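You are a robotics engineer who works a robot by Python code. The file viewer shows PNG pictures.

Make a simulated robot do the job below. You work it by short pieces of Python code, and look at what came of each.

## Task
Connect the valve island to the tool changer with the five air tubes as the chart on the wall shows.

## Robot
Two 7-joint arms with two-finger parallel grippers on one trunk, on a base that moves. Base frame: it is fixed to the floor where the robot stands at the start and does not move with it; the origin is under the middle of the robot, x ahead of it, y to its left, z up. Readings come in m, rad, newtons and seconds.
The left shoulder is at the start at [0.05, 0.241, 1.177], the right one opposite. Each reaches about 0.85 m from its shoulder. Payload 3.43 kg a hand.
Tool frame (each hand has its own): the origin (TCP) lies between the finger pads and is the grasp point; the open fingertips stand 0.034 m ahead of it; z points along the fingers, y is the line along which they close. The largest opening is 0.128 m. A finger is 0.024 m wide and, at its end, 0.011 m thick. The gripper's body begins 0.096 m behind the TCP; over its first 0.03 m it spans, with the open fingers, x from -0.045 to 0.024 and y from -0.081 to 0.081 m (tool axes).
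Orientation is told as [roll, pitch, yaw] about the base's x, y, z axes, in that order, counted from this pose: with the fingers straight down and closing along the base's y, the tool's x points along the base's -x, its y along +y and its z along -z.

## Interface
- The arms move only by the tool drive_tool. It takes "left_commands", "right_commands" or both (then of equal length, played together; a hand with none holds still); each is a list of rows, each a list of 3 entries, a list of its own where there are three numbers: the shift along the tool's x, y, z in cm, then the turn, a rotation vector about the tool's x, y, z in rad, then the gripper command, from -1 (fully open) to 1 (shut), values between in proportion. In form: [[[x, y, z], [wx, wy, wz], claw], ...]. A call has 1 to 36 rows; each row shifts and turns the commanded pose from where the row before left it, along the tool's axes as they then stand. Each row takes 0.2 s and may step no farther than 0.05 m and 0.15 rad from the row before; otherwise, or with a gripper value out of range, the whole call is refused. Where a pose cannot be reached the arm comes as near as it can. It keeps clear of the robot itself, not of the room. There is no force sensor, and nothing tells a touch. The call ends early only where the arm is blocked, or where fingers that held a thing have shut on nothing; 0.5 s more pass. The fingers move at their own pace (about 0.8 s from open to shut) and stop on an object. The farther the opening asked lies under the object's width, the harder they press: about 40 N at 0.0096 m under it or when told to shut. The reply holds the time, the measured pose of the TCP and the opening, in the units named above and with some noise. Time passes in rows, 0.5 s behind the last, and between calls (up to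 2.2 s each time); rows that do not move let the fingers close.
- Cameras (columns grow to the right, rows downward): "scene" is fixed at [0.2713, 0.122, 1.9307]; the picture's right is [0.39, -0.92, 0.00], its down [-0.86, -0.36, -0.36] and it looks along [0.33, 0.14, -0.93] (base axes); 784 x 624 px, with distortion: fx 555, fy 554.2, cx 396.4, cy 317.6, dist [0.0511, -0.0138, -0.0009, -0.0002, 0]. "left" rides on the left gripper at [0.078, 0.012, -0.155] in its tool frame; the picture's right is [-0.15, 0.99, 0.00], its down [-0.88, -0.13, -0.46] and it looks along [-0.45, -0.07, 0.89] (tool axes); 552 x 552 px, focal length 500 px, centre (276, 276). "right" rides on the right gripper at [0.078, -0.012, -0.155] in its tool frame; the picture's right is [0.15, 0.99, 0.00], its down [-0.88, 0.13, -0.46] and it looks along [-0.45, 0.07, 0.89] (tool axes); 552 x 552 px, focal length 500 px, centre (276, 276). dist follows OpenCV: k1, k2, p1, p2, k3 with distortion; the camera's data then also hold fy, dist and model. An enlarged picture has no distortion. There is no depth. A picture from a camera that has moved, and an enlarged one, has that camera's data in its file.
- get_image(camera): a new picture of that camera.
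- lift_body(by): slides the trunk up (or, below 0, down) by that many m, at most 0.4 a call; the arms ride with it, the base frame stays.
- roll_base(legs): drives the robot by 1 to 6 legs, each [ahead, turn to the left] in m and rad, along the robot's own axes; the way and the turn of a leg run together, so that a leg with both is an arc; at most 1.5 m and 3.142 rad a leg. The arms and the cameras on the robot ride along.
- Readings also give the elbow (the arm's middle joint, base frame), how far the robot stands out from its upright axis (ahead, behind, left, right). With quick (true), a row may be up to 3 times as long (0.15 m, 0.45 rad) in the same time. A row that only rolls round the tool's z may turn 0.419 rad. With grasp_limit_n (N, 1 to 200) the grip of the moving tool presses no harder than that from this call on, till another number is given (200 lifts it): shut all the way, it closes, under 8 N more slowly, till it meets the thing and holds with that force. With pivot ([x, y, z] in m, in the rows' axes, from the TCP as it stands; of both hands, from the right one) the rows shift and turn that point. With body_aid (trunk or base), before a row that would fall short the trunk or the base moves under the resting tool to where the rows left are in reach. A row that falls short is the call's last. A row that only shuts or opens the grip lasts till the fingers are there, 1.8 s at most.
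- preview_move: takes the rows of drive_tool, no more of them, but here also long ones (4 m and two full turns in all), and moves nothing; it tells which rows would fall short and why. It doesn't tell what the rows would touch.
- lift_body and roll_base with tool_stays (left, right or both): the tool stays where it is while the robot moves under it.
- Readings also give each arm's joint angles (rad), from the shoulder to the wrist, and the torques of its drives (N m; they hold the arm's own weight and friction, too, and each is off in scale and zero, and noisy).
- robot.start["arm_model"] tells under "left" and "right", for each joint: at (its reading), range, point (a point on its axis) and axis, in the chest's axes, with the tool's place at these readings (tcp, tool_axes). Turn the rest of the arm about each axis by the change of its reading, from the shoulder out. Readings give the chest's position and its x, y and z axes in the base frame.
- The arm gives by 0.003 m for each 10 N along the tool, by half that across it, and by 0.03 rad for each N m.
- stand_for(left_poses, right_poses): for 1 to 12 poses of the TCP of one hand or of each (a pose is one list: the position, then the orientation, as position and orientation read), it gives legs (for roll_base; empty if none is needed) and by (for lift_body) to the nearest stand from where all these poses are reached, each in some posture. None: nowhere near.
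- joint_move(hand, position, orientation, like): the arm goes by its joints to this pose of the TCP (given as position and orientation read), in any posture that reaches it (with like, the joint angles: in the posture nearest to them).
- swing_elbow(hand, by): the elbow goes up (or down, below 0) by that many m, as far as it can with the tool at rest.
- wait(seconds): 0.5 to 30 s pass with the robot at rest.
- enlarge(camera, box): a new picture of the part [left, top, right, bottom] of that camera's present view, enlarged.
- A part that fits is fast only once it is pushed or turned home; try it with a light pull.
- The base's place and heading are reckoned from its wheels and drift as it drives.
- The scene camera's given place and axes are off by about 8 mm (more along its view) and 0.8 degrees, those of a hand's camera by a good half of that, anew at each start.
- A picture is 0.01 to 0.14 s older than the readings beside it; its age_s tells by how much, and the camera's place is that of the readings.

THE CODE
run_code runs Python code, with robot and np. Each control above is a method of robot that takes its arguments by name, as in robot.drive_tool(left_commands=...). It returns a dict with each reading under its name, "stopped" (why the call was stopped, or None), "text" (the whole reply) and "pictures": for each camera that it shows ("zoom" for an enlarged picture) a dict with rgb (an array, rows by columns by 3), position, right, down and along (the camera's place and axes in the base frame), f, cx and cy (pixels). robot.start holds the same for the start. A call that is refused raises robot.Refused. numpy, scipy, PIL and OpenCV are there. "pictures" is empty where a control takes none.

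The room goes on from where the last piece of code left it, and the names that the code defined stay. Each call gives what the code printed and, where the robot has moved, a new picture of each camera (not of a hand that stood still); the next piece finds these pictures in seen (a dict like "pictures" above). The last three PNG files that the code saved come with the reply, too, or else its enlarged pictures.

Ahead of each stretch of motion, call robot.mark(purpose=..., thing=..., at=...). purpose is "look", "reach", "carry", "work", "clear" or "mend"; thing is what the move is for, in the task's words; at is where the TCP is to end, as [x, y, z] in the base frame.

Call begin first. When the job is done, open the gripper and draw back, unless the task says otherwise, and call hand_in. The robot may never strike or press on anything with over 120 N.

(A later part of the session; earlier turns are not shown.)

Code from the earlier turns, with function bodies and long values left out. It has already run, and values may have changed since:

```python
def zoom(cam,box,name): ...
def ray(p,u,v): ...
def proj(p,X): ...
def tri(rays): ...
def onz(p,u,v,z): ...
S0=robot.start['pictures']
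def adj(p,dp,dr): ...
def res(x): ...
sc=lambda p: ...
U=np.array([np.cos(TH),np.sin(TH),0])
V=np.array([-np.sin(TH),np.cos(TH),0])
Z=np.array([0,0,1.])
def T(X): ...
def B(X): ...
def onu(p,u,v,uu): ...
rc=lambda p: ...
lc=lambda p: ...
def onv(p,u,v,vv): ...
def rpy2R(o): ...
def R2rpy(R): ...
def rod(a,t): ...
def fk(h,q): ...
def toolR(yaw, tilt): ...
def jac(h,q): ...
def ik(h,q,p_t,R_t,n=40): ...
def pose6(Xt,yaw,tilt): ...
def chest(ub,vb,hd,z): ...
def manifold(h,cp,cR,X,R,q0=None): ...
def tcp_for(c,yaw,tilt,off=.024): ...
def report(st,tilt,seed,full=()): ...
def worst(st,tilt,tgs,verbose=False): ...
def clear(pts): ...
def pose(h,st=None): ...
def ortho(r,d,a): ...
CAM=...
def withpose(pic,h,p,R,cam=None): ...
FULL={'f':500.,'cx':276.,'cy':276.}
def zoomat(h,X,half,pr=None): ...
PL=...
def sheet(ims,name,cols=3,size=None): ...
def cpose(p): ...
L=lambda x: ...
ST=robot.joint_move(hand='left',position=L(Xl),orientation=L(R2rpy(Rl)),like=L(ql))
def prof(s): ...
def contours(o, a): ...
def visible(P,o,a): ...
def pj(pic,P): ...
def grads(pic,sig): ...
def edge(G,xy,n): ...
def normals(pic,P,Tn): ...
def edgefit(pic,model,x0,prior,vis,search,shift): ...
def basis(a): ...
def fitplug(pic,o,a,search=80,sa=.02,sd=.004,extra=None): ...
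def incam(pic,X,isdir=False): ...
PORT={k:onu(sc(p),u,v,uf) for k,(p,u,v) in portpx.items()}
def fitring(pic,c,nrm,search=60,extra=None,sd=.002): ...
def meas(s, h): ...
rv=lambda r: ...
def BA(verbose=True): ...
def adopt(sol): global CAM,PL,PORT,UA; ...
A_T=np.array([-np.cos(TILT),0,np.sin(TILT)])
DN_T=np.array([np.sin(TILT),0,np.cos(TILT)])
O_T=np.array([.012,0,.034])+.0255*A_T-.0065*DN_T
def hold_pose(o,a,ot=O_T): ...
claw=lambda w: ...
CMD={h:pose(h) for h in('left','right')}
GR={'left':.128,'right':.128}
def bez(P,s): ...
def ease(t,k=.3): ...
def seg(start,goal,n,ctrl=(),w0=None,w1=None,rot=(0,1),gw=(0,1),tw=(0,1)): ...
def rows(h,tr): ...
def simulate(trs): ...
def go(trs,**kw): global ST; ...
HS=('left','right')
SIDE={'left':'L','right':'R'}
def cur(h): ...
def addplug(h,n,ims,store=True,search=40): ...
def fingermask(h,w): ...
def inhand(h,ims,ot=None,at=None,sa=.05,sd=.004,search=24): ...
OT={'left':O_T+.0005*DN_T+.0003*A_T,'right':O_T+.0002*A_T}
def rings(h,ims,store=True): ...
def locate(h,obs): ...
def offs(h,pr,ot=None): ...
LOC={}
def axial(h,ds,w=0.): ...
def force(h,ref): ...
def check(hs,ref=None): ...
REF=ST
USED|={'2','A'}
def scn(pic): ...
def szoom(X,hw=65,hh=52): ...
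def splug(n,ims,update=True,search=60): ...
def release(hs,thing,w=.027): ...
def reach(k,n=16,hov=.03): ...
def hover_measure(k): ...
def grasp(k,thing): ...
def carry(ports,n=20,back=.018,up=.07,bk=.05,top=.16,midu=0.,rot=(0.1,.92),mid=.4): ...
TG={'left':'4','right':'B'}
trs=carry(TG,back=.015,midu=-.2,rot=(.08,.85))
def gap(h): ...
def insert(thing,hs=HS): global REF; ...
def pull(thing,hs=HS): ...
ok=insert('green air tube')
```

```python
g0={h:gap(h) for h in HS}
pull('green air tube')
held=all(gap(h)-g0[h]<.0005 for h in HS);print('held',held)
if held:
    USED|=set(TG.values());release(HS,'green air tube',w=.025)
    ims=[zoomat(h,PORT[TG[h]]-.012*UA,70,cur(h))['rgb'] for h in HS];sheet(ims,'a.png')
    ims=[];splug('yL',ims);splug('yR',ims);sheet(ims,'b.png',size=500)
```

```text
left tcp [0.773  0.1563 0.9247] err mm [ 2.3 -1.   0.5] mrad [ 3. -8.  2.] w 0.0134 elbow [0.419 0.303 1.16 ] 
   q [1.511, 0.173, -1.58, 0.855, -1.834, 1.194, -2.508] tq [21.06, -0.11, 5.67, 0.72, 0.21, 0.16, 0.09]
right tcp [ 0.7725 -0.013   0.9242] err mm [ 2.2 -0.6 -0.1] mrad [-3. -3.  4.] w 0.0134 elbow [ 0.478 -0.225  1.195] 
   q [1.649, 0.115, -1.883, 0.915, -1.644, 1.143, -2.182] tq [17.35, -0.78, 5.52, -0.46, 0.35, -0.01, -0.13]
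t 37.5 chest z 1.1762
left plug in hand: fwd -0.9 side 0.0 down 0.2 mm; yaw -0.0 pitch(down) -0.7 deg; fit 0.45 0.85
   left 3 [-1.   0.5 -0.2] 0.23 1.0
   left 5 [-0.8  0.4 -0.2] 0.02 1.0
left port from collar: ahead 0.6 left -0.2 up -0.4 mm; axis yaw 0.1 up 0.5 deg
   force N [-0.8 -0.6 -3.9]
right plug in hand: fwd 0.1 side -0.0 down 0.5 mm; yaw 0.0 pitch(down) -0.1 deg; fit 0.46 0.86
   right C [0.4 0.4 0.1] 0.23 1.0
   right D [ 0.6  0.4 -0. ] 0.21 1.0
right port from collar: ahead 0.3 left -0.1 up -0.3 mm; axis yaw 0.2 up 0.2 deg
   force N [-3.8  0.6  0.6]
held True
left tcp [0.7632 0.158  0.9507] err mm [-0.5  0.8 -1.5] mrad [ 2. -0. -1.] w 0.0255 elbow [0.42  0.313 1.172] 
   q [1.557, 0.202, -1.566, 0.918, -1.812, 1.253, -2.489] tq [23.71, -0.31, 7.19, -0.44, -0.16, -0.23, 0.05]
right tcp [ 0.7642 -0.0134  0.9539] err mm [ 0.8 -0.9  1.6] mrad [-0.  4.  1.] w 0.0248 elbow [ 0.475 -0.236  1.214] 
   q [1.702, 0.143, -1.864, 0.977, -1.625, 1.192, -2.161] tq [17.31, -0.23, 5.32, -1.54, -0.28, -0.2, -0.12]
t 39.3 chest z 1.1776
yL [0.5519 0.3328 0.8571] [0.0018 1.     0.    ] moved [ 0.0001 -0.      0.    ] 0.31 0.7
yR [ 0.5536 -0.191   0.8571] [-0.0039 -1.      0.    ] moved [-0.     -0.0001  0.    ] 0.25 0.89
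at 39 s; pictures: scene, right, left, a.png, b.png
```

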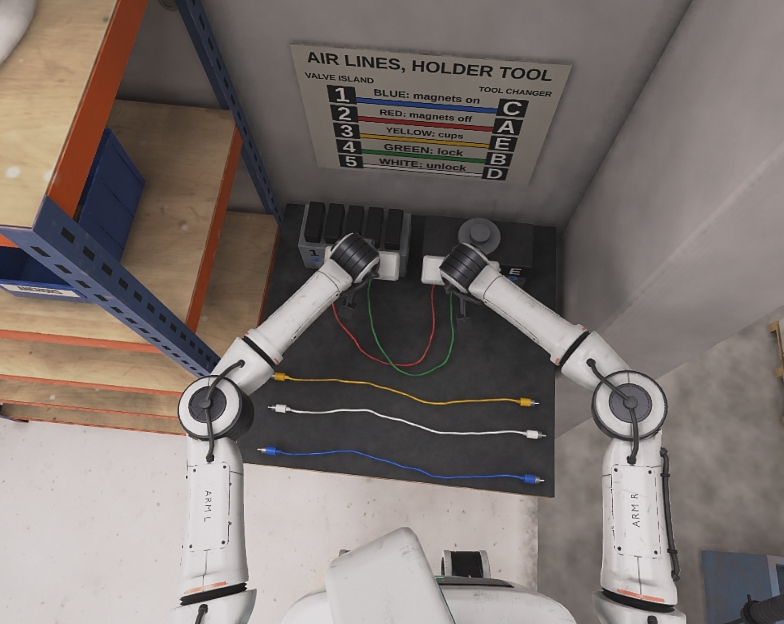

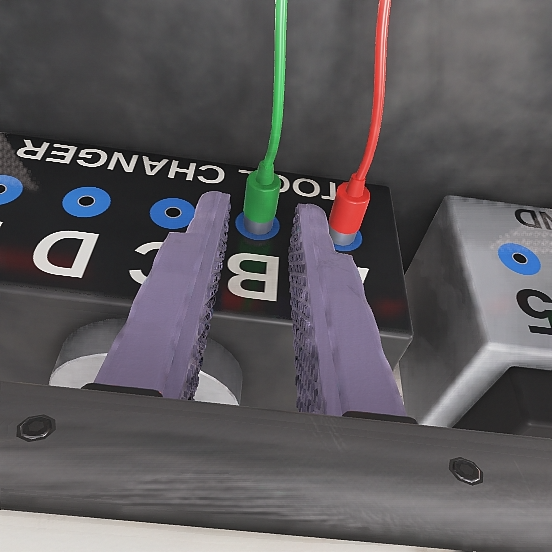

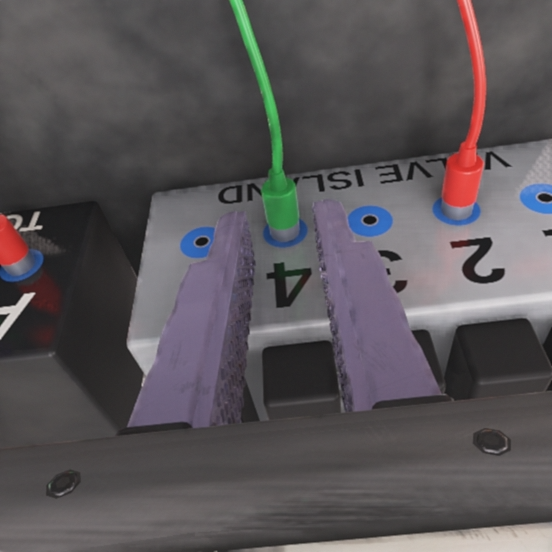

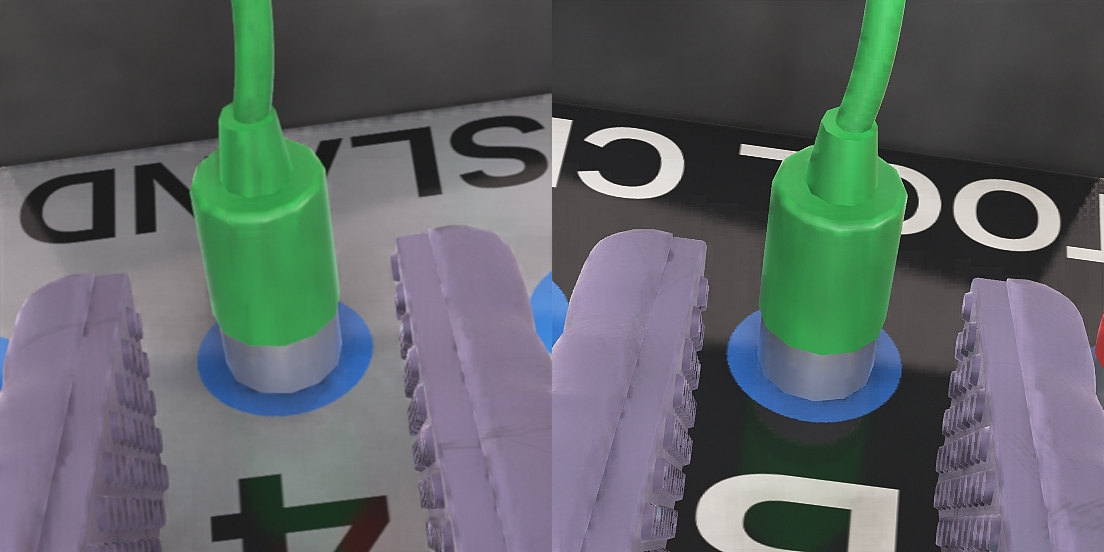

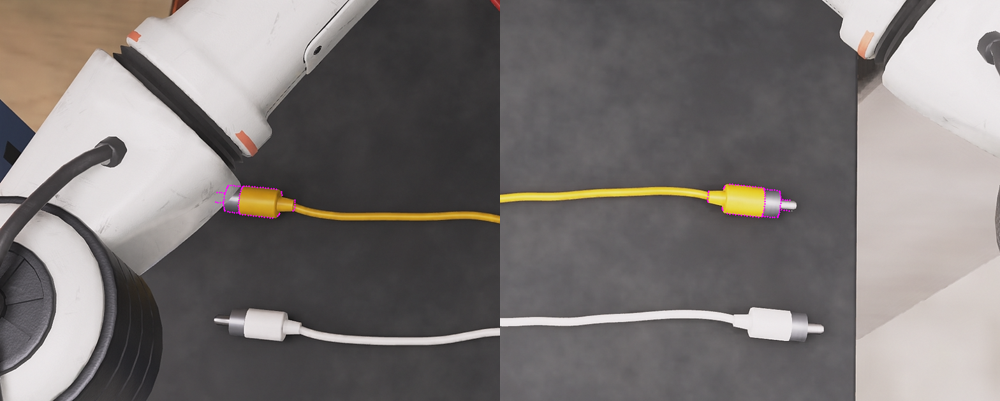

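```python
def reach(k,n=18,hov=.03,rot=(.08,1)):
    trs={}
    for h in HS:
        p,R=hold_pose(*PL[k+SIDE[h]]);g=(p+hov*Z,R);p0=CMD[h][0];d=(g[0]-p0)@V*V;f=(g[0]-p0)@U*U
        trs[h]=seg(CMD[h],g,n,ctrl=[p0+.02*Z+.3*f+.2*d,g[0]+.05*Z-.015*PL[k+SIDE[h]][1]],w0=GR[h],w1=.032,gw=(0,.05),rot=rot)
    return trs
def camgap(trs):print('camera gap %.3f'%min(np.linalg.norm(a[0]+a[1]@[.1,.012,-.19]-b[0]-b[1]@[.1,-.012,-.19]) for a,b in zip(trs['left'],trs['right'])))
trs=reach('y');simulate(trs);camgap(trs)
```

```text
left arm clr 0.089 hand clr 0.079 margin 0.22 err 0.0001 q [ 1.52  0.67 -1.63  1.68 -1.86  1.79 -0.68] step 2.7 cm 0.135 rad
right arm clr 0.131 hand clr 0.085 margin 0.42 err 0.0001 q [ 1.81  0.49 -2.01  1.74 -1.51  1.59 -0.26] step 2.7 cm 0.136 rad
hand gap 0.009
every row is in reach
camera gap 0.134
at 39 s; pictures: scene
```

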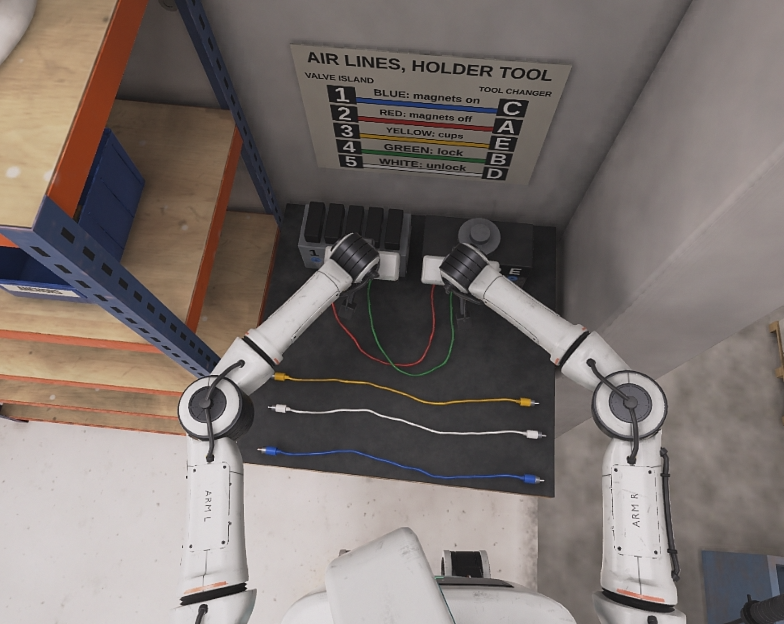

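```python
robot.mark(purpose='reach',thing='yellow air tube',at=L(trs['left'][-1][0]))
go(trs);hover_measure('y')
```

```text
left tcp [0.5523 0.3059 0.9164] err mm [ 0.5  0.2 -0.2] mrad [-3.  2. -0.] w 0.0326 elbow [0.351 0.442 1.161] 
   q [1.51, 0.67, -1.62, 1.674, -1.866, 1.791, -0.682] tq [18.39, -0.11, 8.32, -0.06, -0.24, 0.23, 0.05]
right tcp [ 0.5538 -0.1645  0.9176] err mm [ 0.1 -0.5  1. ] mrad [1. 6. 2.] w 0.0322 elbow [ 0.454 -0.338  1.243] 
   q [1.833, 0.478, -2.04, 1.738, -1.489, 1.567, -0.276] tq [14.01, 0.33, 5.61, -1.04, -0.25, 0.31, -0.08]
t 43.2 chest z 1.1774
yL [0.5518 0.3336 0.8571] [-0.002  1.     0.   ] shift mm [0.  0.8 0. ] z by size 0.8581 0.25 0.97
yR [ 0.5527 -0.1908  0.8571] [ 0.0021 -1.      0.    ] shift mm [-0.9  0.3  0. ] z by size 0.8569 0.24 0.95
at 43 s; pictures: scene, right, left, a.png
```

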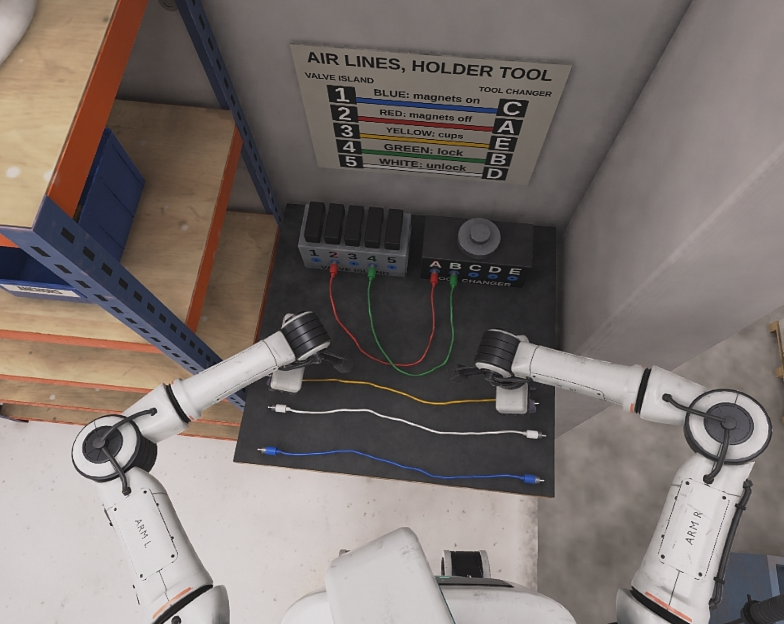

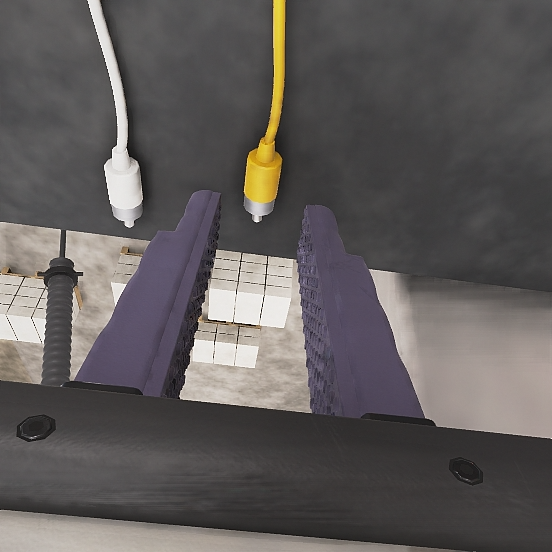

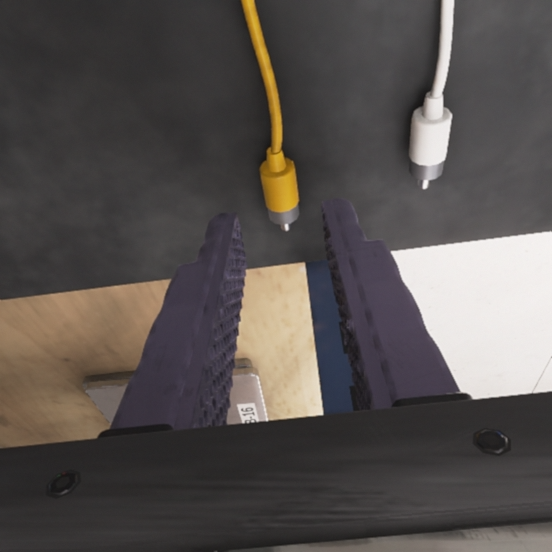

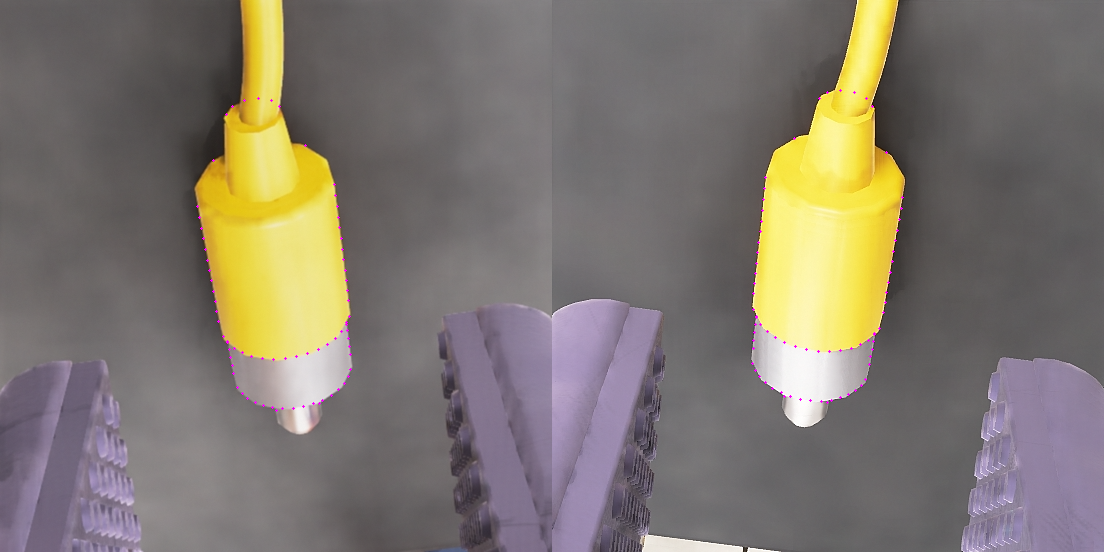

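```python
F=withpose(FULL,'right',*cur('right'))
for px in[(398,290),(415,292),(440,425)]:
    o1,d1=ray(F,*px);o2,d2=ray(scn(S0['scene']),660,270)
    t=np.linalg.solve(np.c_[d1[:2],-d2[:2]],(o2-o1)[:2]);print('pillar edge',T(o1+t[0]*d1))
grasp('y','yellow air tube')
TG={'left':'3','right':'E'}
for kw in(dict(rot=(.05,.92),mid=.5),dict(rot=(.1,1),mid=.7)):
    trs=carry(TG,n=19,back=.015,up=.06,bk=-.01,top=.13,midu=.55,**kw);simulate(trs);camgap(trs)
for i in range(1,19,2):print(T(trs['left'][i][0]),T(trs['right'][i][0]),np.degrees(np.arcsin((trs['left'][i][1]@A_T)@V)))
```

```text
pillar edge [ 0.6398 -0.2512  0.8446]
pillar edge [ 0.6565 -0.2654  0.832 ]
pillar edge [ 0.6596 -0.268   0.9172]
left tcp [0.5521 0.3053 0.8863] err mm [ 0.3 -1.3 -0.3] mrad [ 8.  1. -3.] w 0.0136 elbow [0.354 0.436 1.145] 
   q [1.461, 0.656, -1.648, 1.656, -1.911, 1.745, -0.672] tq [19.02, 1.48, 8.2, 0.13, -0.26, 0.28, 0.06]
right tcp [ 0.5535 -0.1631  0.8869] err mm [0.8 0.5 0.3] mrad [ 1. -2. -4.] w 0.0133 elbow [ 0.458 -0.335  1.226] 
   q [1.778, 0.464, -2.065, 1.733, -1.543, 1.522, -0.248] tq [14.32, 0.33, 5.69, -0.46, -0.17, 0.38, -0.05]
t 45.3 chest z 1.1774
down by kinematics -0.1
left plug in hand: fwd -0.1 side -0.0 down 0.1 mm; yaw 0.1 pitch(down) -0.1 deg; fit 0.47 0.93
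left plug in hand: fwd -0.4 side -0.0 down -0.1 mm; yaw 0.1 pitch(down) -0.2 deg; fit 0.48 0.93
down by kinematics 0.3
right plug in hand: fwd 0.7 side -0.1 down 1.0 mm; yaw -0.0 pitch(down) -0.0 deg; fit 0.53 0.86
right plug in hand: fwd -0.1 side -0.1 down 0.3 mm; yaw -0.1 pitch(down) 0.1 deg; fit 0.43 0.82
tail distance [0.454 0.454 0.452 0.449 0.443 0.434 0.423 0.41  0.397 0.384 0.371 0.359 0.349 0.34  0.335 0.332 0.331 0.33  0.33 ]
left arm clr 0.087 hand clr 0.077 margin 0.26 err 0.0001 q [ 1.51  0.31 -1.58  1.   -1.83  1.2  -2.51] step 2.4 cm 0.136 rad
right arm clr 0.067 hand clr 0.038 margin 0.46 err 0.0001 q [ 1.72  0.47 -1.95  1.26 -1.66  1.08 -2.19] step 2.2 cm 0.136 rad
hand gap 0.137
every row is in reach
camera gap 0.142
tail distance [0.454 0.454 0.452 0.447 0.44  0.428 0.414 0.399 0.385 0.371 0.359 0.349 0.341 0.335 0.332 0.33  0.33  0.33  0.33 ]
left arm clr 0.088 hand clr 0.081 margin 0.24 err 0.0001 q [ 1.51  0.31 -1.58  1.   -1.83  1.2  -2.51] step 2.4 cm 0.131 rad
right arm clr 0.066 hand clr 0.041 margin 0.44 err 0.0001 q [ 1.72  0.48 -1.95  1.26 -1.67  1.08 -2.19] step 2.2 cm 0.131 rad
hand gap 0.111
every row is in reach
camera gap 0.127
[0.5533 0.3059 0.893 ] [ 0.5541 -0.1635  0.893 ] 89.89537386230771
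[0.5617 0.301  0.912 ] [ 0.5625 -0.1621  0.912 ] 86.88351858925232
[0.5857 0.2856 0.94  ] [ 0.5865 -0.1577  0.94  ] 77.80585186182479
[0.622  0.2624 0.9616] [ 0.6229 -0.151   0.9617] 63.56043052185003
[0.6609 0.2388 0.9686] [ 0.6619 -0.1443  0.9687] 48.53835622775198
[0.6977 0.2189 0.9612] [ 0.6987 -0.1386  0.9615] 33.516281933653936
[0.7289 0.2052 0.9443] [ 0.73   -0.1346  0.9447] 18.506579620821498
[0.7481 0.1993 0.9306] [ 0.7492 -0.1329  0.931 ] 6.793461262850331
[0.7569 0.1975 0.9245] [ 0.7579 -0.1324  0.9249] 0.9369020838647012
at 45 s; pictures: scene, right, left, a.png
```

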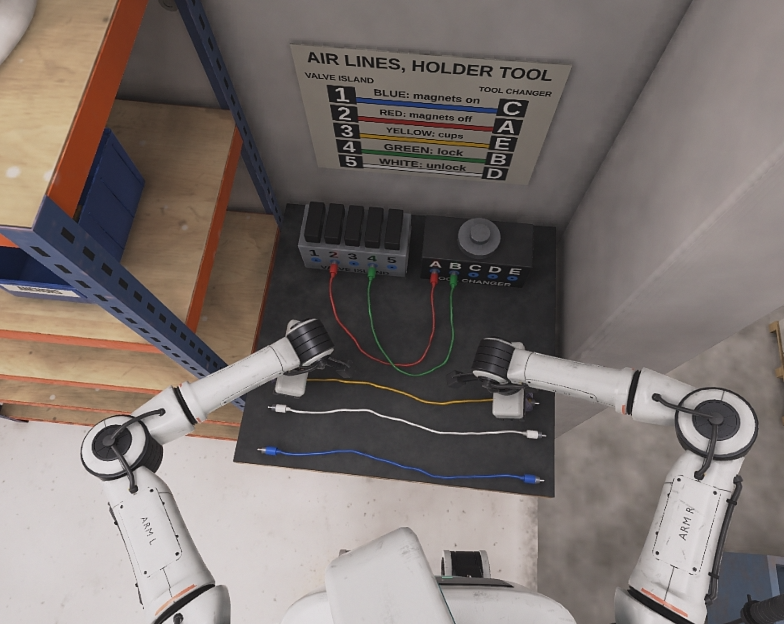

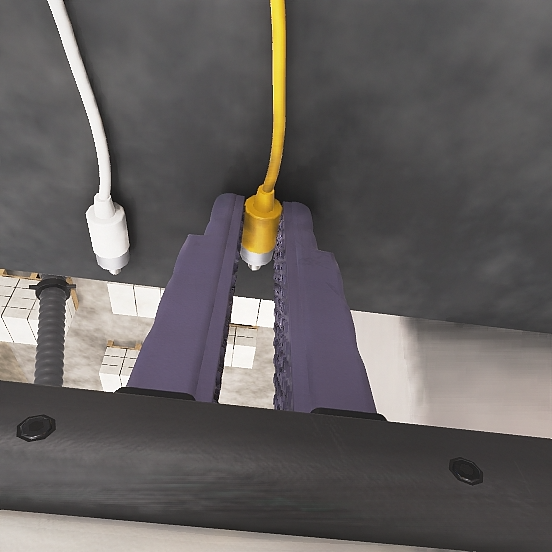

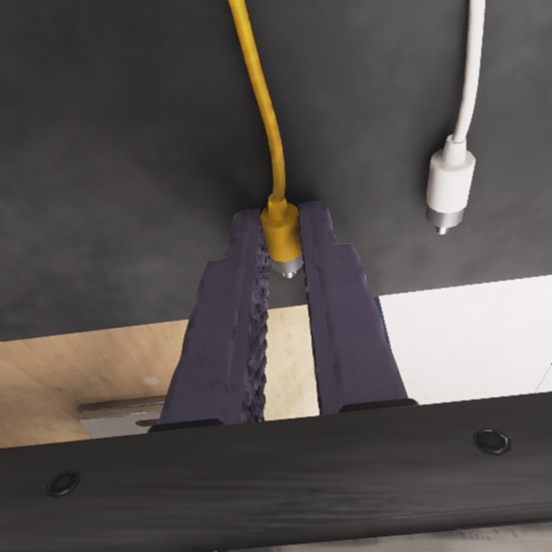

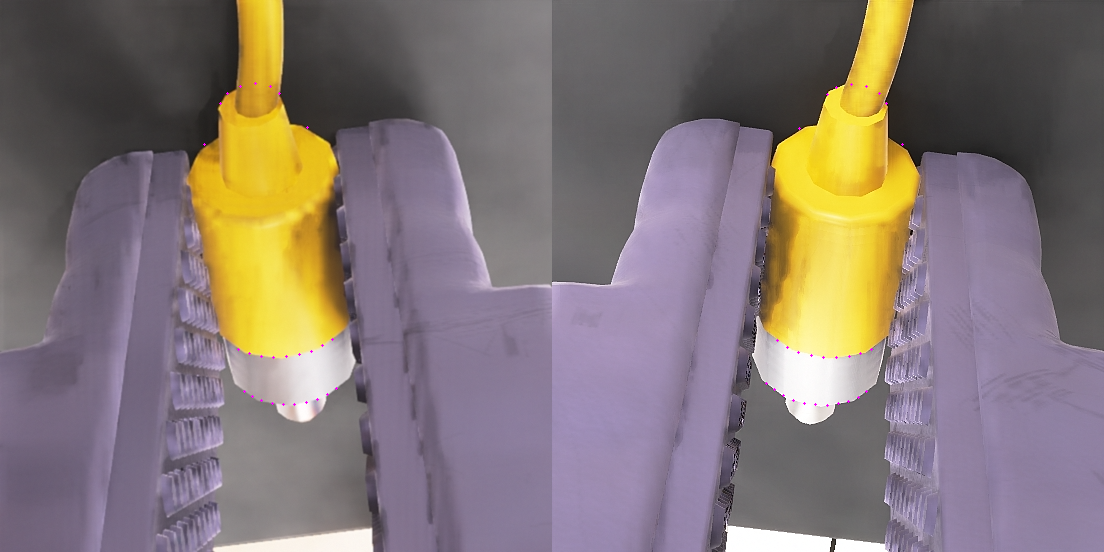

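```python
def deepen(h,dd):
    c=CAM[h][0];d=OT[h]-c;OT[h]=OT[h]+d*dd/(d@DN_T)
deepen('left',.0002);deepen('right',.0004)
robot.mark(purpose='carry',thing='yellow air tube',at=L(trs['left'][-1][0]))
go(trs);check(HS)
```

```text
left tcp [0.7576 0.1968 0.9221] err mm [-0.3 -0.5 -1.8] mrad [ 1. -1.  2.] w 0.0136 elbow [0.409 0.344 1.158] 
   q [1.51, 0.312, -1.58, 1.004, -1.834, 1.199, -2.501] tq [23.1, 0.0, 7.49, -0.02, -0.26, -0.27, 0.1]
right tcp [ 0.7598 -0.1324  0.926 ] err mm [ 0.8 -0.1  1.7] mrad [3. 1. 2.] w 0.0133 elbow [ 0.462 -0.337  1.213] 
   q [1.717, 0.476, -1.936, 1.26, -1.669, 1.087, -2.196] tq [16.87, -0.71, 6.06, -0.94, -0.47, -0.26, -0.01]
t 49.4 chest z 1.1772
left plug in hand: fwd -0.2 side -0.0 down 0.2 mm; yaw 0.2 pitch(down) -0.2 deg; fit 0.28 0.85
   left 1 [-1.7 -0.6 -1. ] 0.13 1.0
   left 3 [-1.2 -0.5  1.2] 0.21 0.65
   left 5 [-1.1 -0.6  0.4] 0.04 1.0
left port from collar: ahead 15.2 left 0.2 up 0.7 mm; axis yaw 0.1 up 0.2 deg
right plug in hand: fwd 0.3 side -0.2 down 0.9 mm; yaw -0.4 pitch(down) -0.1 deg; fit 0.27 0.93
   right C [-0.8  0.7 -1. ] 0.12 1.0
   right D [-0.5  0.8 -0.4] 0.2 0.82
right port from collar: ahead 14.1 left -0.6 up -1.1 mm; axis yaw 0.1 up -0.0 deg
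at 49 s; pictures: scene, right, left, a.png
```

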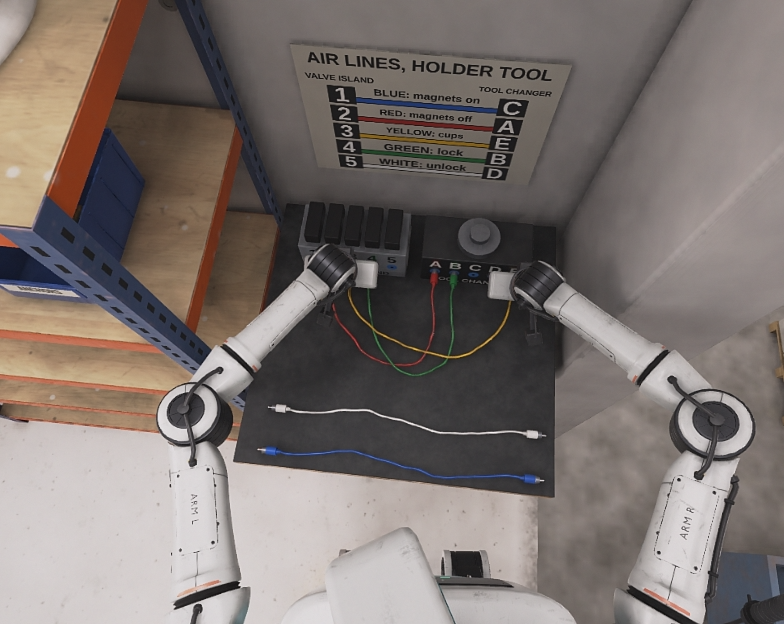

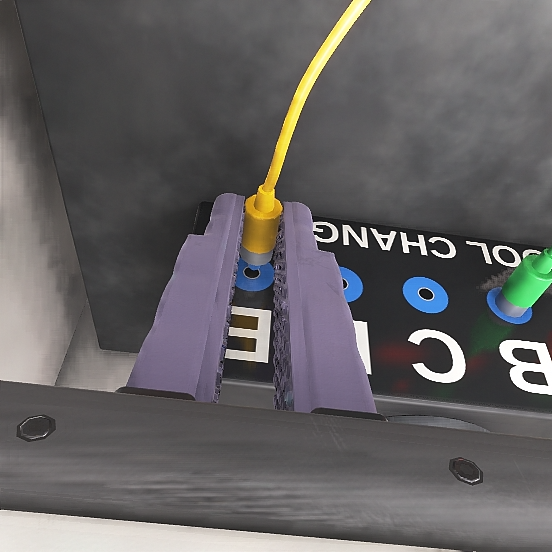

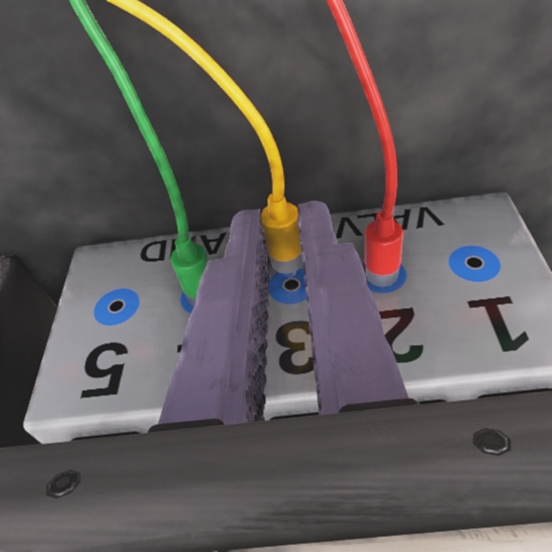

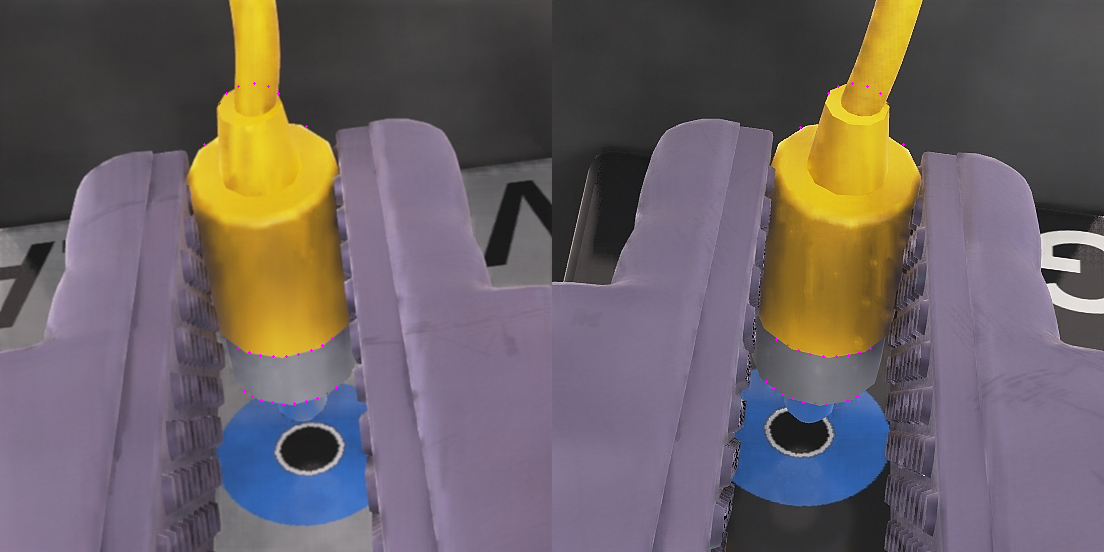

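```python
ok=insert('yellow air tube');print(ok)
```

```text
left tcp [0.7671 0.1971 0.9251] err mm [-2.7 -0.3  1. ] mrad [2. 4. 0.] w 0.0136 elbow [0.413 0.331 1.159] 
   q [1.51, 0.265, -1.571, 0.901, -1.812, 1.201, -2.562] tq [25.9, 0.18, 7.42, -1.15, -0.8, -1.14, 0.01]
right tcp [ 0.7665 -0.1331  0.9255] err mm [-4.1 -0.8  0.8] mrad [-1.  9. -1.] w 0.0133 elbow [ 0.463 -0.33   1.209] 
   q [1.703, 0.454, -1.925, 1.199, -1.648, 1.093, -2.238] tq [18.76, 0.16, 6.83, -2.31, -1.17, -1.36, -0.06]
t 50.9 chest z 1.1778
left plug in hand: fwd -0.1 side 0.1 down 0.2 mm; yaw 0.4 pitch(down) -0.2 deg; fit 0.44 0.75
   left 1 [-0.5  1.2 -1.9] 0.22 1.0
   left 5 [ 0.   1.2 -0.5] 0.2 1.0
left port from collar: ahead 6.1 left 0.2 up -0.3 mm; axis yaw 0.0 up -0.3 deg
   force N [4.  0.3 0.6]
right plug in hand: fwd 0.3 side -0.2 down 0.9 mm; yaw -0.4 pitch(down) -0.1 deg; fit 0.37 0.93
   right C [-1.   0.1 -1. ] 0.03 1.0
   right D [-0.6  0.2 -0.6] 0.22 1.0
right port from collar: ahead 7.0 left -0.1 up -0.6 mm; axis yaw -0.0 up -0.5 deg
   force N [5.3 1.2 0.1]
left tcp [0.7739 0.1974 0.9245] err mm [-9.3  0.   0.4] mrad [ 5. 22.  1.] w 0.0136 elbow [0.421 0.311 1.158] 
   q [1.508, 0.204, -1.56, 0.778, -1.787, 1.211, -2.634] tq [31.21, 0.14, 8.24, -2.07, -1.87, -3.78, 0.05]
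right tcp [ 0.7738 -0.1324  0.9255] err mm [-10.3  -0.2   0.8] mrad [-4. 23.  1.] w 0.0133 elbow [ 0.466 -0.319  1.202] 
   q [1.686, 0.419, -1.913, 1.114, -1.616, 1.107, -2.297] tq [21.38, -0.12, 7.81, -5.02, -2.68, -3.46, -0.08]
t 52.0 chest z 1.1769
left plug in hand: fwd -0.1 side 0.0 down 0.3 mm; yaw 0.3 pitch(down) 0.1 deg; fit 0.26 0.89
   left 1 [-0.9  0.  -0.7] 0.24 1.0
   left 5 [-0.3 -0.2  0.4] 0.23 1.0
left port from collar: ahead -0.1 left 0.1 up -0.2 mm; axis yaw 0.0 up -1.3 deg
   force N [14.5 -0.3  2.8]
right plug in hand: fwd 0.3 side -0.2 down 0.9 mm; yaw -0.4 pitch(down) -0.0 deg; fit 0.31 0.89
   right C [-0.4  0.5 -0.4] 0.24 1.0
   right D [-0.1  0.5 -0.3] 0.19 1.0
right port from collar: ahead 0.1 left -0.1 up -0.4 mm; axis yaw 0.0 up -1.2 deg
   force N [16.3  2.6 -0.7]
True
at 52 s; pictures: scene, right, left, a.png
```

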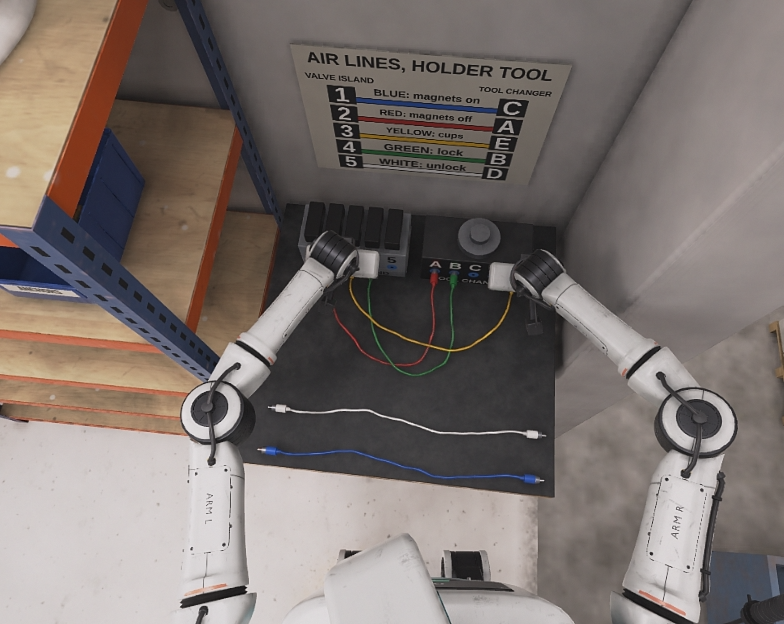

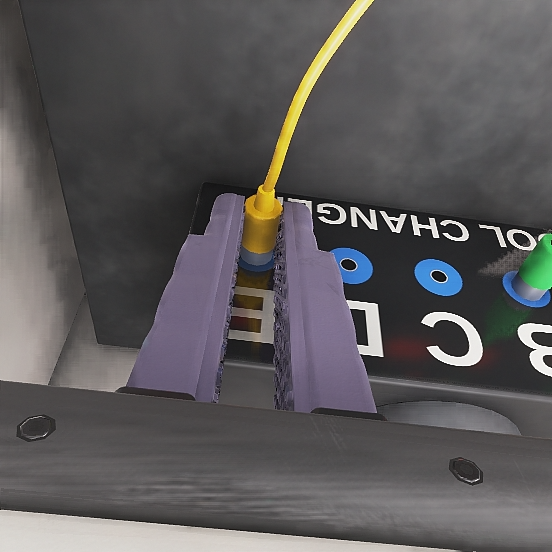

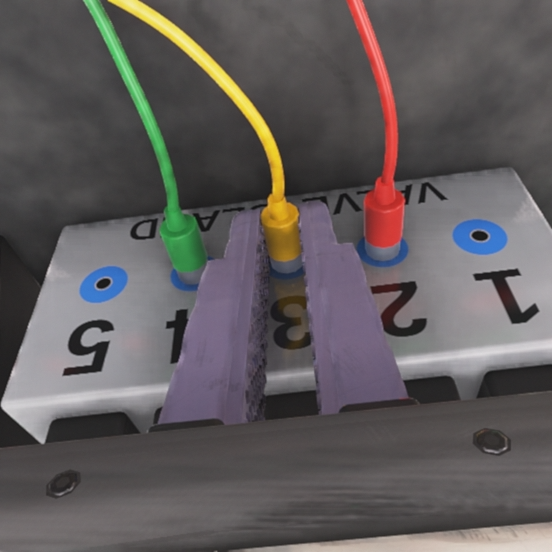

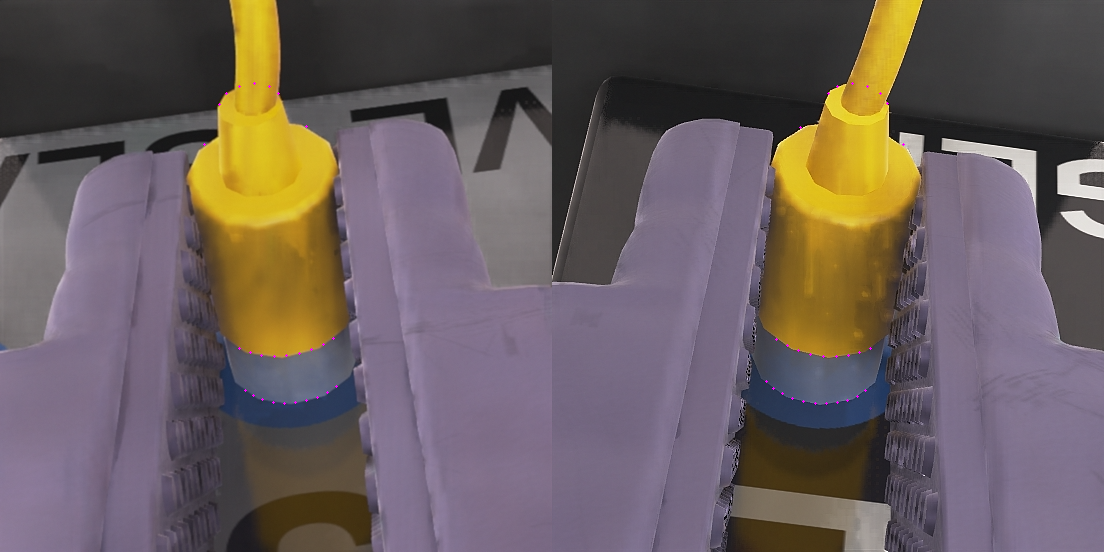

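```python
def finish(thing,nxt=None):
    global USED
    g0={h:gap(h) for h in HS};pull(thing)
    held=all(gap(h)-g0[h]<.0005 for h in HS);print('held',held)
    if held:
        USED|=set(TG.values());release(HS,thing,w=.025)
        sheet([zoomat(h,PORT[TG[h]]-.012*UA,70,cur(h))['rgb'] for h in HS],'a.png')
        if nxt:splug(nxt+'L',[],False);splug(nxt+'R',[],False)
    return held
if finish('yellow air tube','w'):
    trs=reach('w',rot=(0,.92));simulate(trs);camgap(trs)
```

```text
left tcp [0.7735 0.1972 0.9235] err mm [ 3.8 -0.1 -0.6] mrad [ 2. -4. -1.] w 0.0136 elbow [0.417 0.331 1.157] 
   q [1.508, 0.258, -1.573, 0.888, -1.817, 1.187, -2.564] tq [22.84, 0.41, 6.5, -0.09, -0.02, 0.23, 0.07]
right tcp [ 0.7734 -0.1323  0.9241] err mm [ 2.8 -0.  -0.6] mrad [ 1. -3.  3.] w 0.0133 elbow [ 0.465 -0.326  1.207] 
   q [1.709, 0.449, -1.944, 1.19, -1.644, 1.07, -2.239] tq [16.83, -0.5, 5.56, -0.05, 0.22, 0.15, 0.01]
t 52.8 chest z 1.1779
left plug in hand: fwd -0.2 side 0.0 down 0.1 mm; yaw 0.2 pitch(down) -0.2 deg; fit 0.30 0.89
   left 1 [-1.3  1.  -0. ] 0.23 1.0
   left 5 [-0.7  0.5  1.1] 0.18 1.0
left port from collar: ahead -0.1 left 0.1 up -0.1 mm; axis yaw 0.1 up 0.3 deg
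   force N [-1.8  0.4 -1. ]
right plug in hand: fwd 0.3 side -0.2 down 0.8 mm; yaw -0.3 pitch(down) -0.3 deg; fit 0.37 0.93
   right C [-0.5 -0.2 -0.3] 0.23 1.0
   right D [-0.2 -0.1 -0.1] 0.2 1.0
right port from collar: ahead 0.1 left -0.1 up -0.3 mm; axis yaw 0.1 up 0.2 deg
   force N [-3.4  0.3  0.1]
held True
left tcp [0.7632 0.1979 0.9528] err mm [0.5 0.6 0.7] mrad [-0.  3.  1.] w 0.0245 elbow [0.41  0.34  1.172] 
   q [1.555, 0.293, -1.56, 0.958, -1.798, 1.248, -2.541] tq [23.47, -0.52, 7.15, -0.34, -0.15, -0.29, 0.03]
right tcp [ 0.7625 -0.1317  0.9523] err mm [-1.1  0.6 -0.4] mrad [ 1. -6. -0.] w 0.0245 elbow [ 0.459 -0.338  1.225] 
   q [1.765, 0.476, -1.929, 1.255, -1.632, 1.121, -2.218] tq [16.31, -0.43, 6.3, -1.46, -0.27, -0.26, -0.09]
t 54.7 chest z 1.1787
wL [0.4888 0.3179 0.8571] [0.0036 1.     0.    ] moved [ 0.0002 -0.0002  0.    ] 0.27 0.82
wR [ 0.4924 -0.2056  0.8571] [ 0.0068 -1.      0.    ] moved [-0.      0.0001  0.    ] 0.24 0.92
left arm clr 0.091 hand clr 0.098 margin 0.17 err 0.0001 q [ 1.5   0.75 -1.63  1.95 -1.83  1.83 -0.49] step 3.0 cm 0.135 rad
right arm clr 0.067 hand clr 0.038 margin 0.42 err 0.0001 q [ 1.86  0.57 -2.05  2.01 -1.52  1.56 -0.1 ] step 2.9 cm 0.135 rad
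hand gap 0.119
every row is in reach
camera gap 0.130
at 55 s; pictures: scene, right, left, a.png
```

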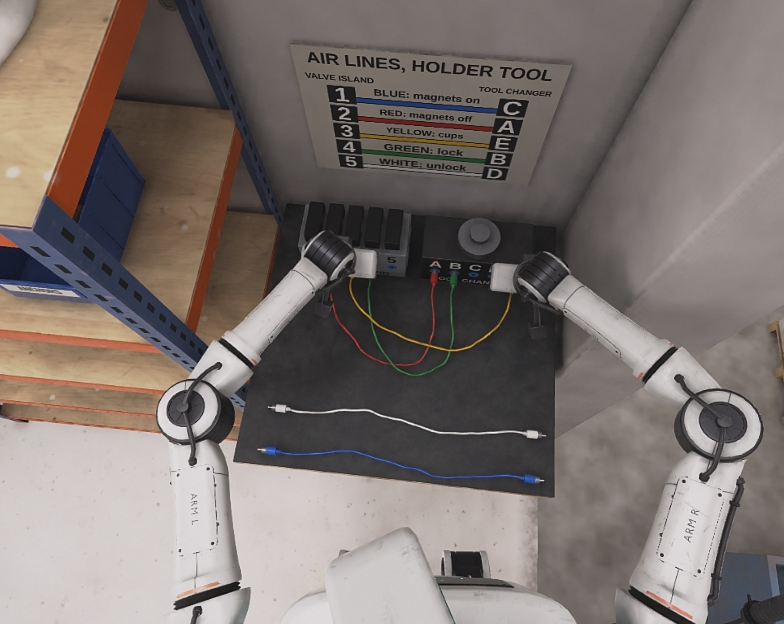

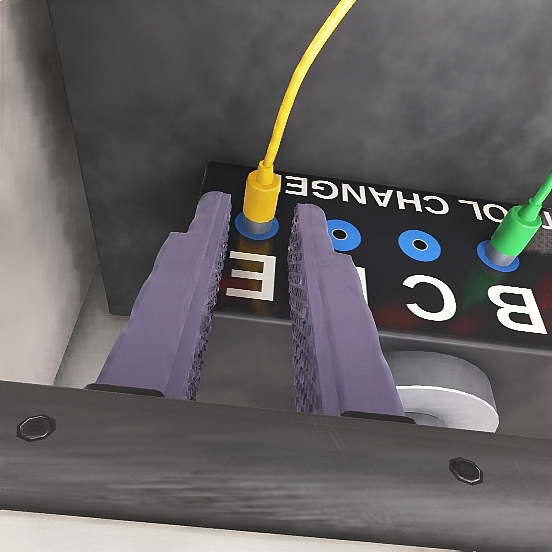

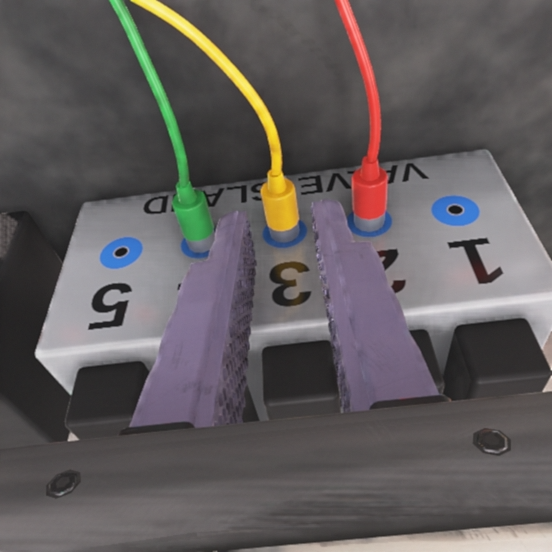

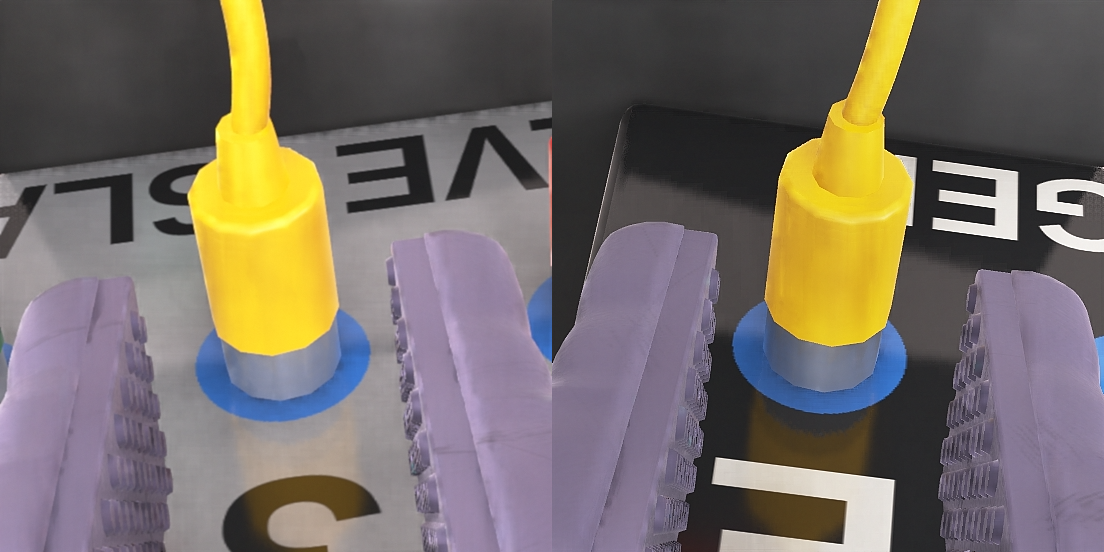

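```python
robot.mark(purpose='reach',thing='white air tube',at=L(trs['left'][-1][0]))
go(trs);hover_measure('w')
```

```text
left tcp [0.4896 0.2903 0.9176] err mm [ 1.  -0.7  1. ] mrad [ 3.  4. -3.] w 0.0314 elbow [0.336 0.458 1.176] 
   q [1.592, 0.744, -1.719, 1.946, -1.782, 1.785, -0.482] tq [17.3, 0.76, 8.11, 0.11, -0.1, 0.39, 0.06]
right tcp [ 0.4926 -0.1779  0.9163] err mm [ 0.3  0.7 -0.3] mrad [-2.  2.  4.] w 0.0315 elbow [ 0.444 -0.363  1.249] 
   q [1.878, 0.567, -2.056, 2.018, -1.504, 1.562, -0.103] tq [12.44, 0.01, 5.56, -0.45, -0.09, 0.4, -0.07]
t 58.8 chest z 1.1745
wL [0.4884 0.3174 0.8571] [-0.0038  1.      0.    ] shift mm [-0.2 -0.7  0. ] z by size 0.8566 0.36 0.96
wR [ 0.4921 -0.206   0.8571] [ 0.0068 -1.      0.    ] shift mm [-0.3 -0.3  0. ] z by size 0.8578 0.3 0.95
at 59 s; pictures: scene, right, left, a.png
```

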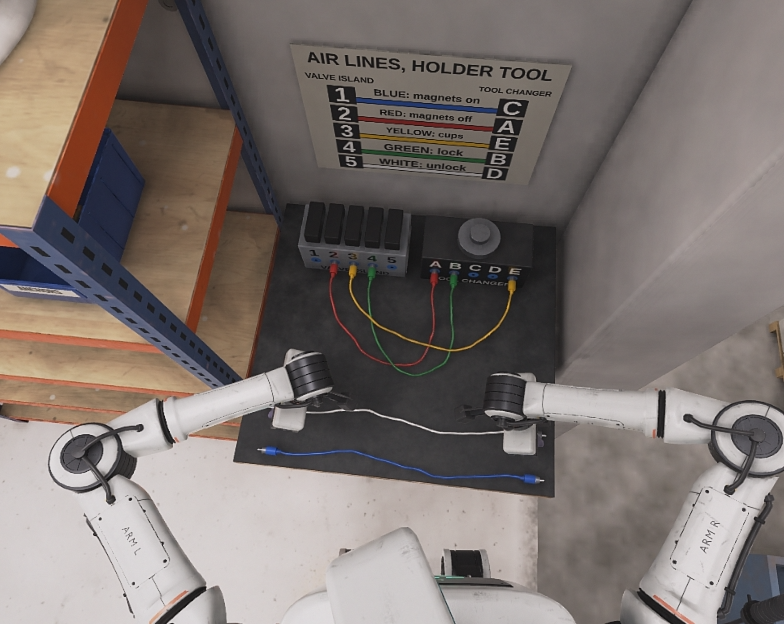

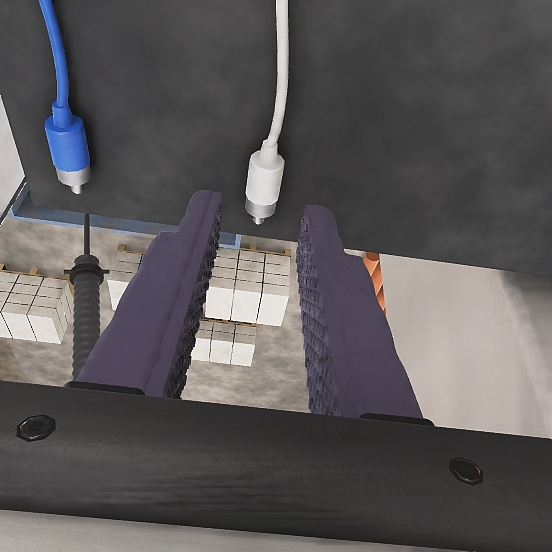

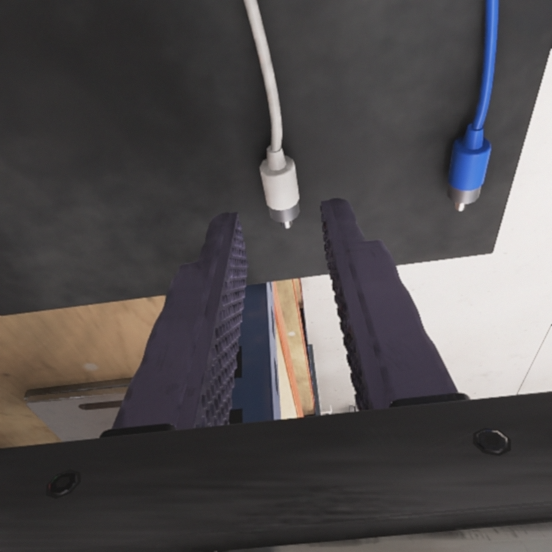

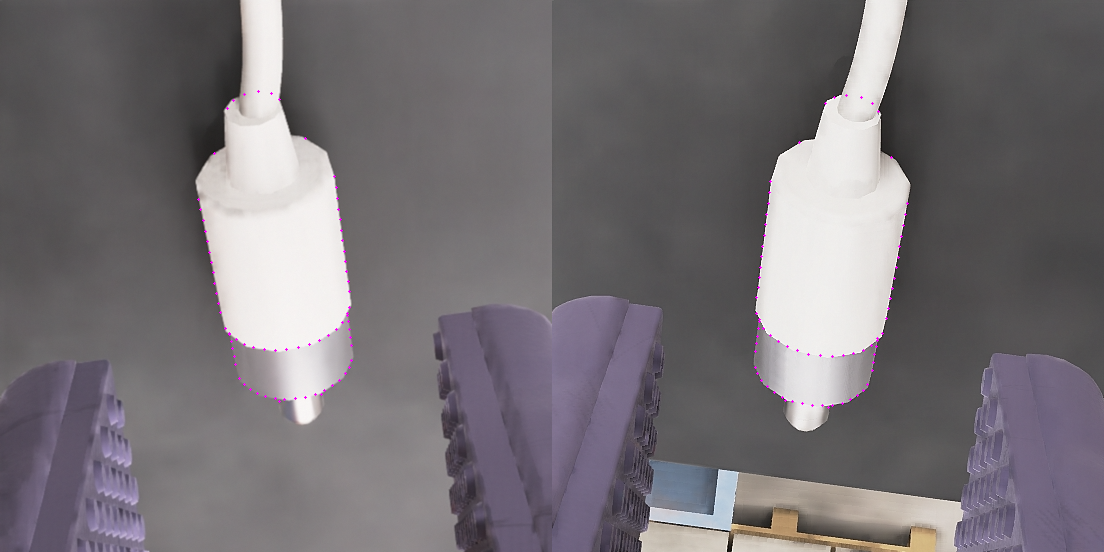

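```python
grasp('w','white air tube')
TG={'left':'5','right':'D'}
deepen('left',.0003);deepen('right',.0004)
trs=carry(TG,n=19,back=.015,up=.06,bk=-.02,top=.14,midu=.55,rot=(.05,.9),mid=.5);simulate(trs);camgap(trs)
```

```text
left tcp [0.488  0.2906 0.8872] err mm [-0.5  0.3  0.6] mrad [5. 3. 4.] w 0.0135 elbow [0.338 0.458 1.162] 
   q [1.534, 0.735, -1.751, 1.925, -1.838, 1.738, -0.466] tq [17.0, 0.11, 7.84, 0.19, -0.19, 0.35, 0.06]
right tcp [ 0.4908 -0.1802  0.8868] err mm [-1.1 -1.3  0.2] mrad [-4. -0. -2.] w 0.0136 elbow [ 0.449 -0.362  1.231] 
   q [1.815, 0.553, -2.087, 1.998, -1.566, 1.522, -0.079] tq [12.6, -0.57, 5.47, -0.05, -0.11, 0.38, -0.03]
t 61.1 chest z 1.1745
down by kinematics 0.5
left plug in hand: fwd -0.2 side -0.0 down 0.5 mm; yaw 0.0 pitch(down) -0.4 deg; fit 0.45 0.85
left plug in hand: fwd -0.2 side -0.0 down 0.5 mm; yaw -0.0 pitch(down) -0.5 deg; fit 0.34 0.89
down by kinematics 0.0
right plug in hand: fwd -0.6 side -0.1 down 0.2 mm; yaw -0.2 pitch(down) -0.9 deg; fit 0.29 0.90
right plug in hand: fwd -0.8 side -0.1 down 0.0 mm; yaw -0.1 pitch(down) -0.8 deg; fit 0.31 0.90
tail distance [0.453 0.452 0.449 0.443 0.432 0.415 0.393 0.369 0.344 0.318 0.293 0.27  0.249 0.232 0.221 0.215 0.212 0.21  0.21 ]
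left arm clr 0.104 hand clr 0.099 margin 0.26 err 0.0001 q [ 1.54  0.12 -1.64  0.9  -1.8   1.2  -2.41] step 3.2 cm 0.139 rad
right arm clr 0.089 hand clr 0.059 margin 0.45 err 0.0001 q [ 1.71  0.38 -1.93  1.2  -1.66  1.1  -2.15] step 2.8 cm 0.139 rad
hand gap 0.048
every row is in reach
camera gap 0.132
at 61 s; pictures: scene, right, left, a.png
```

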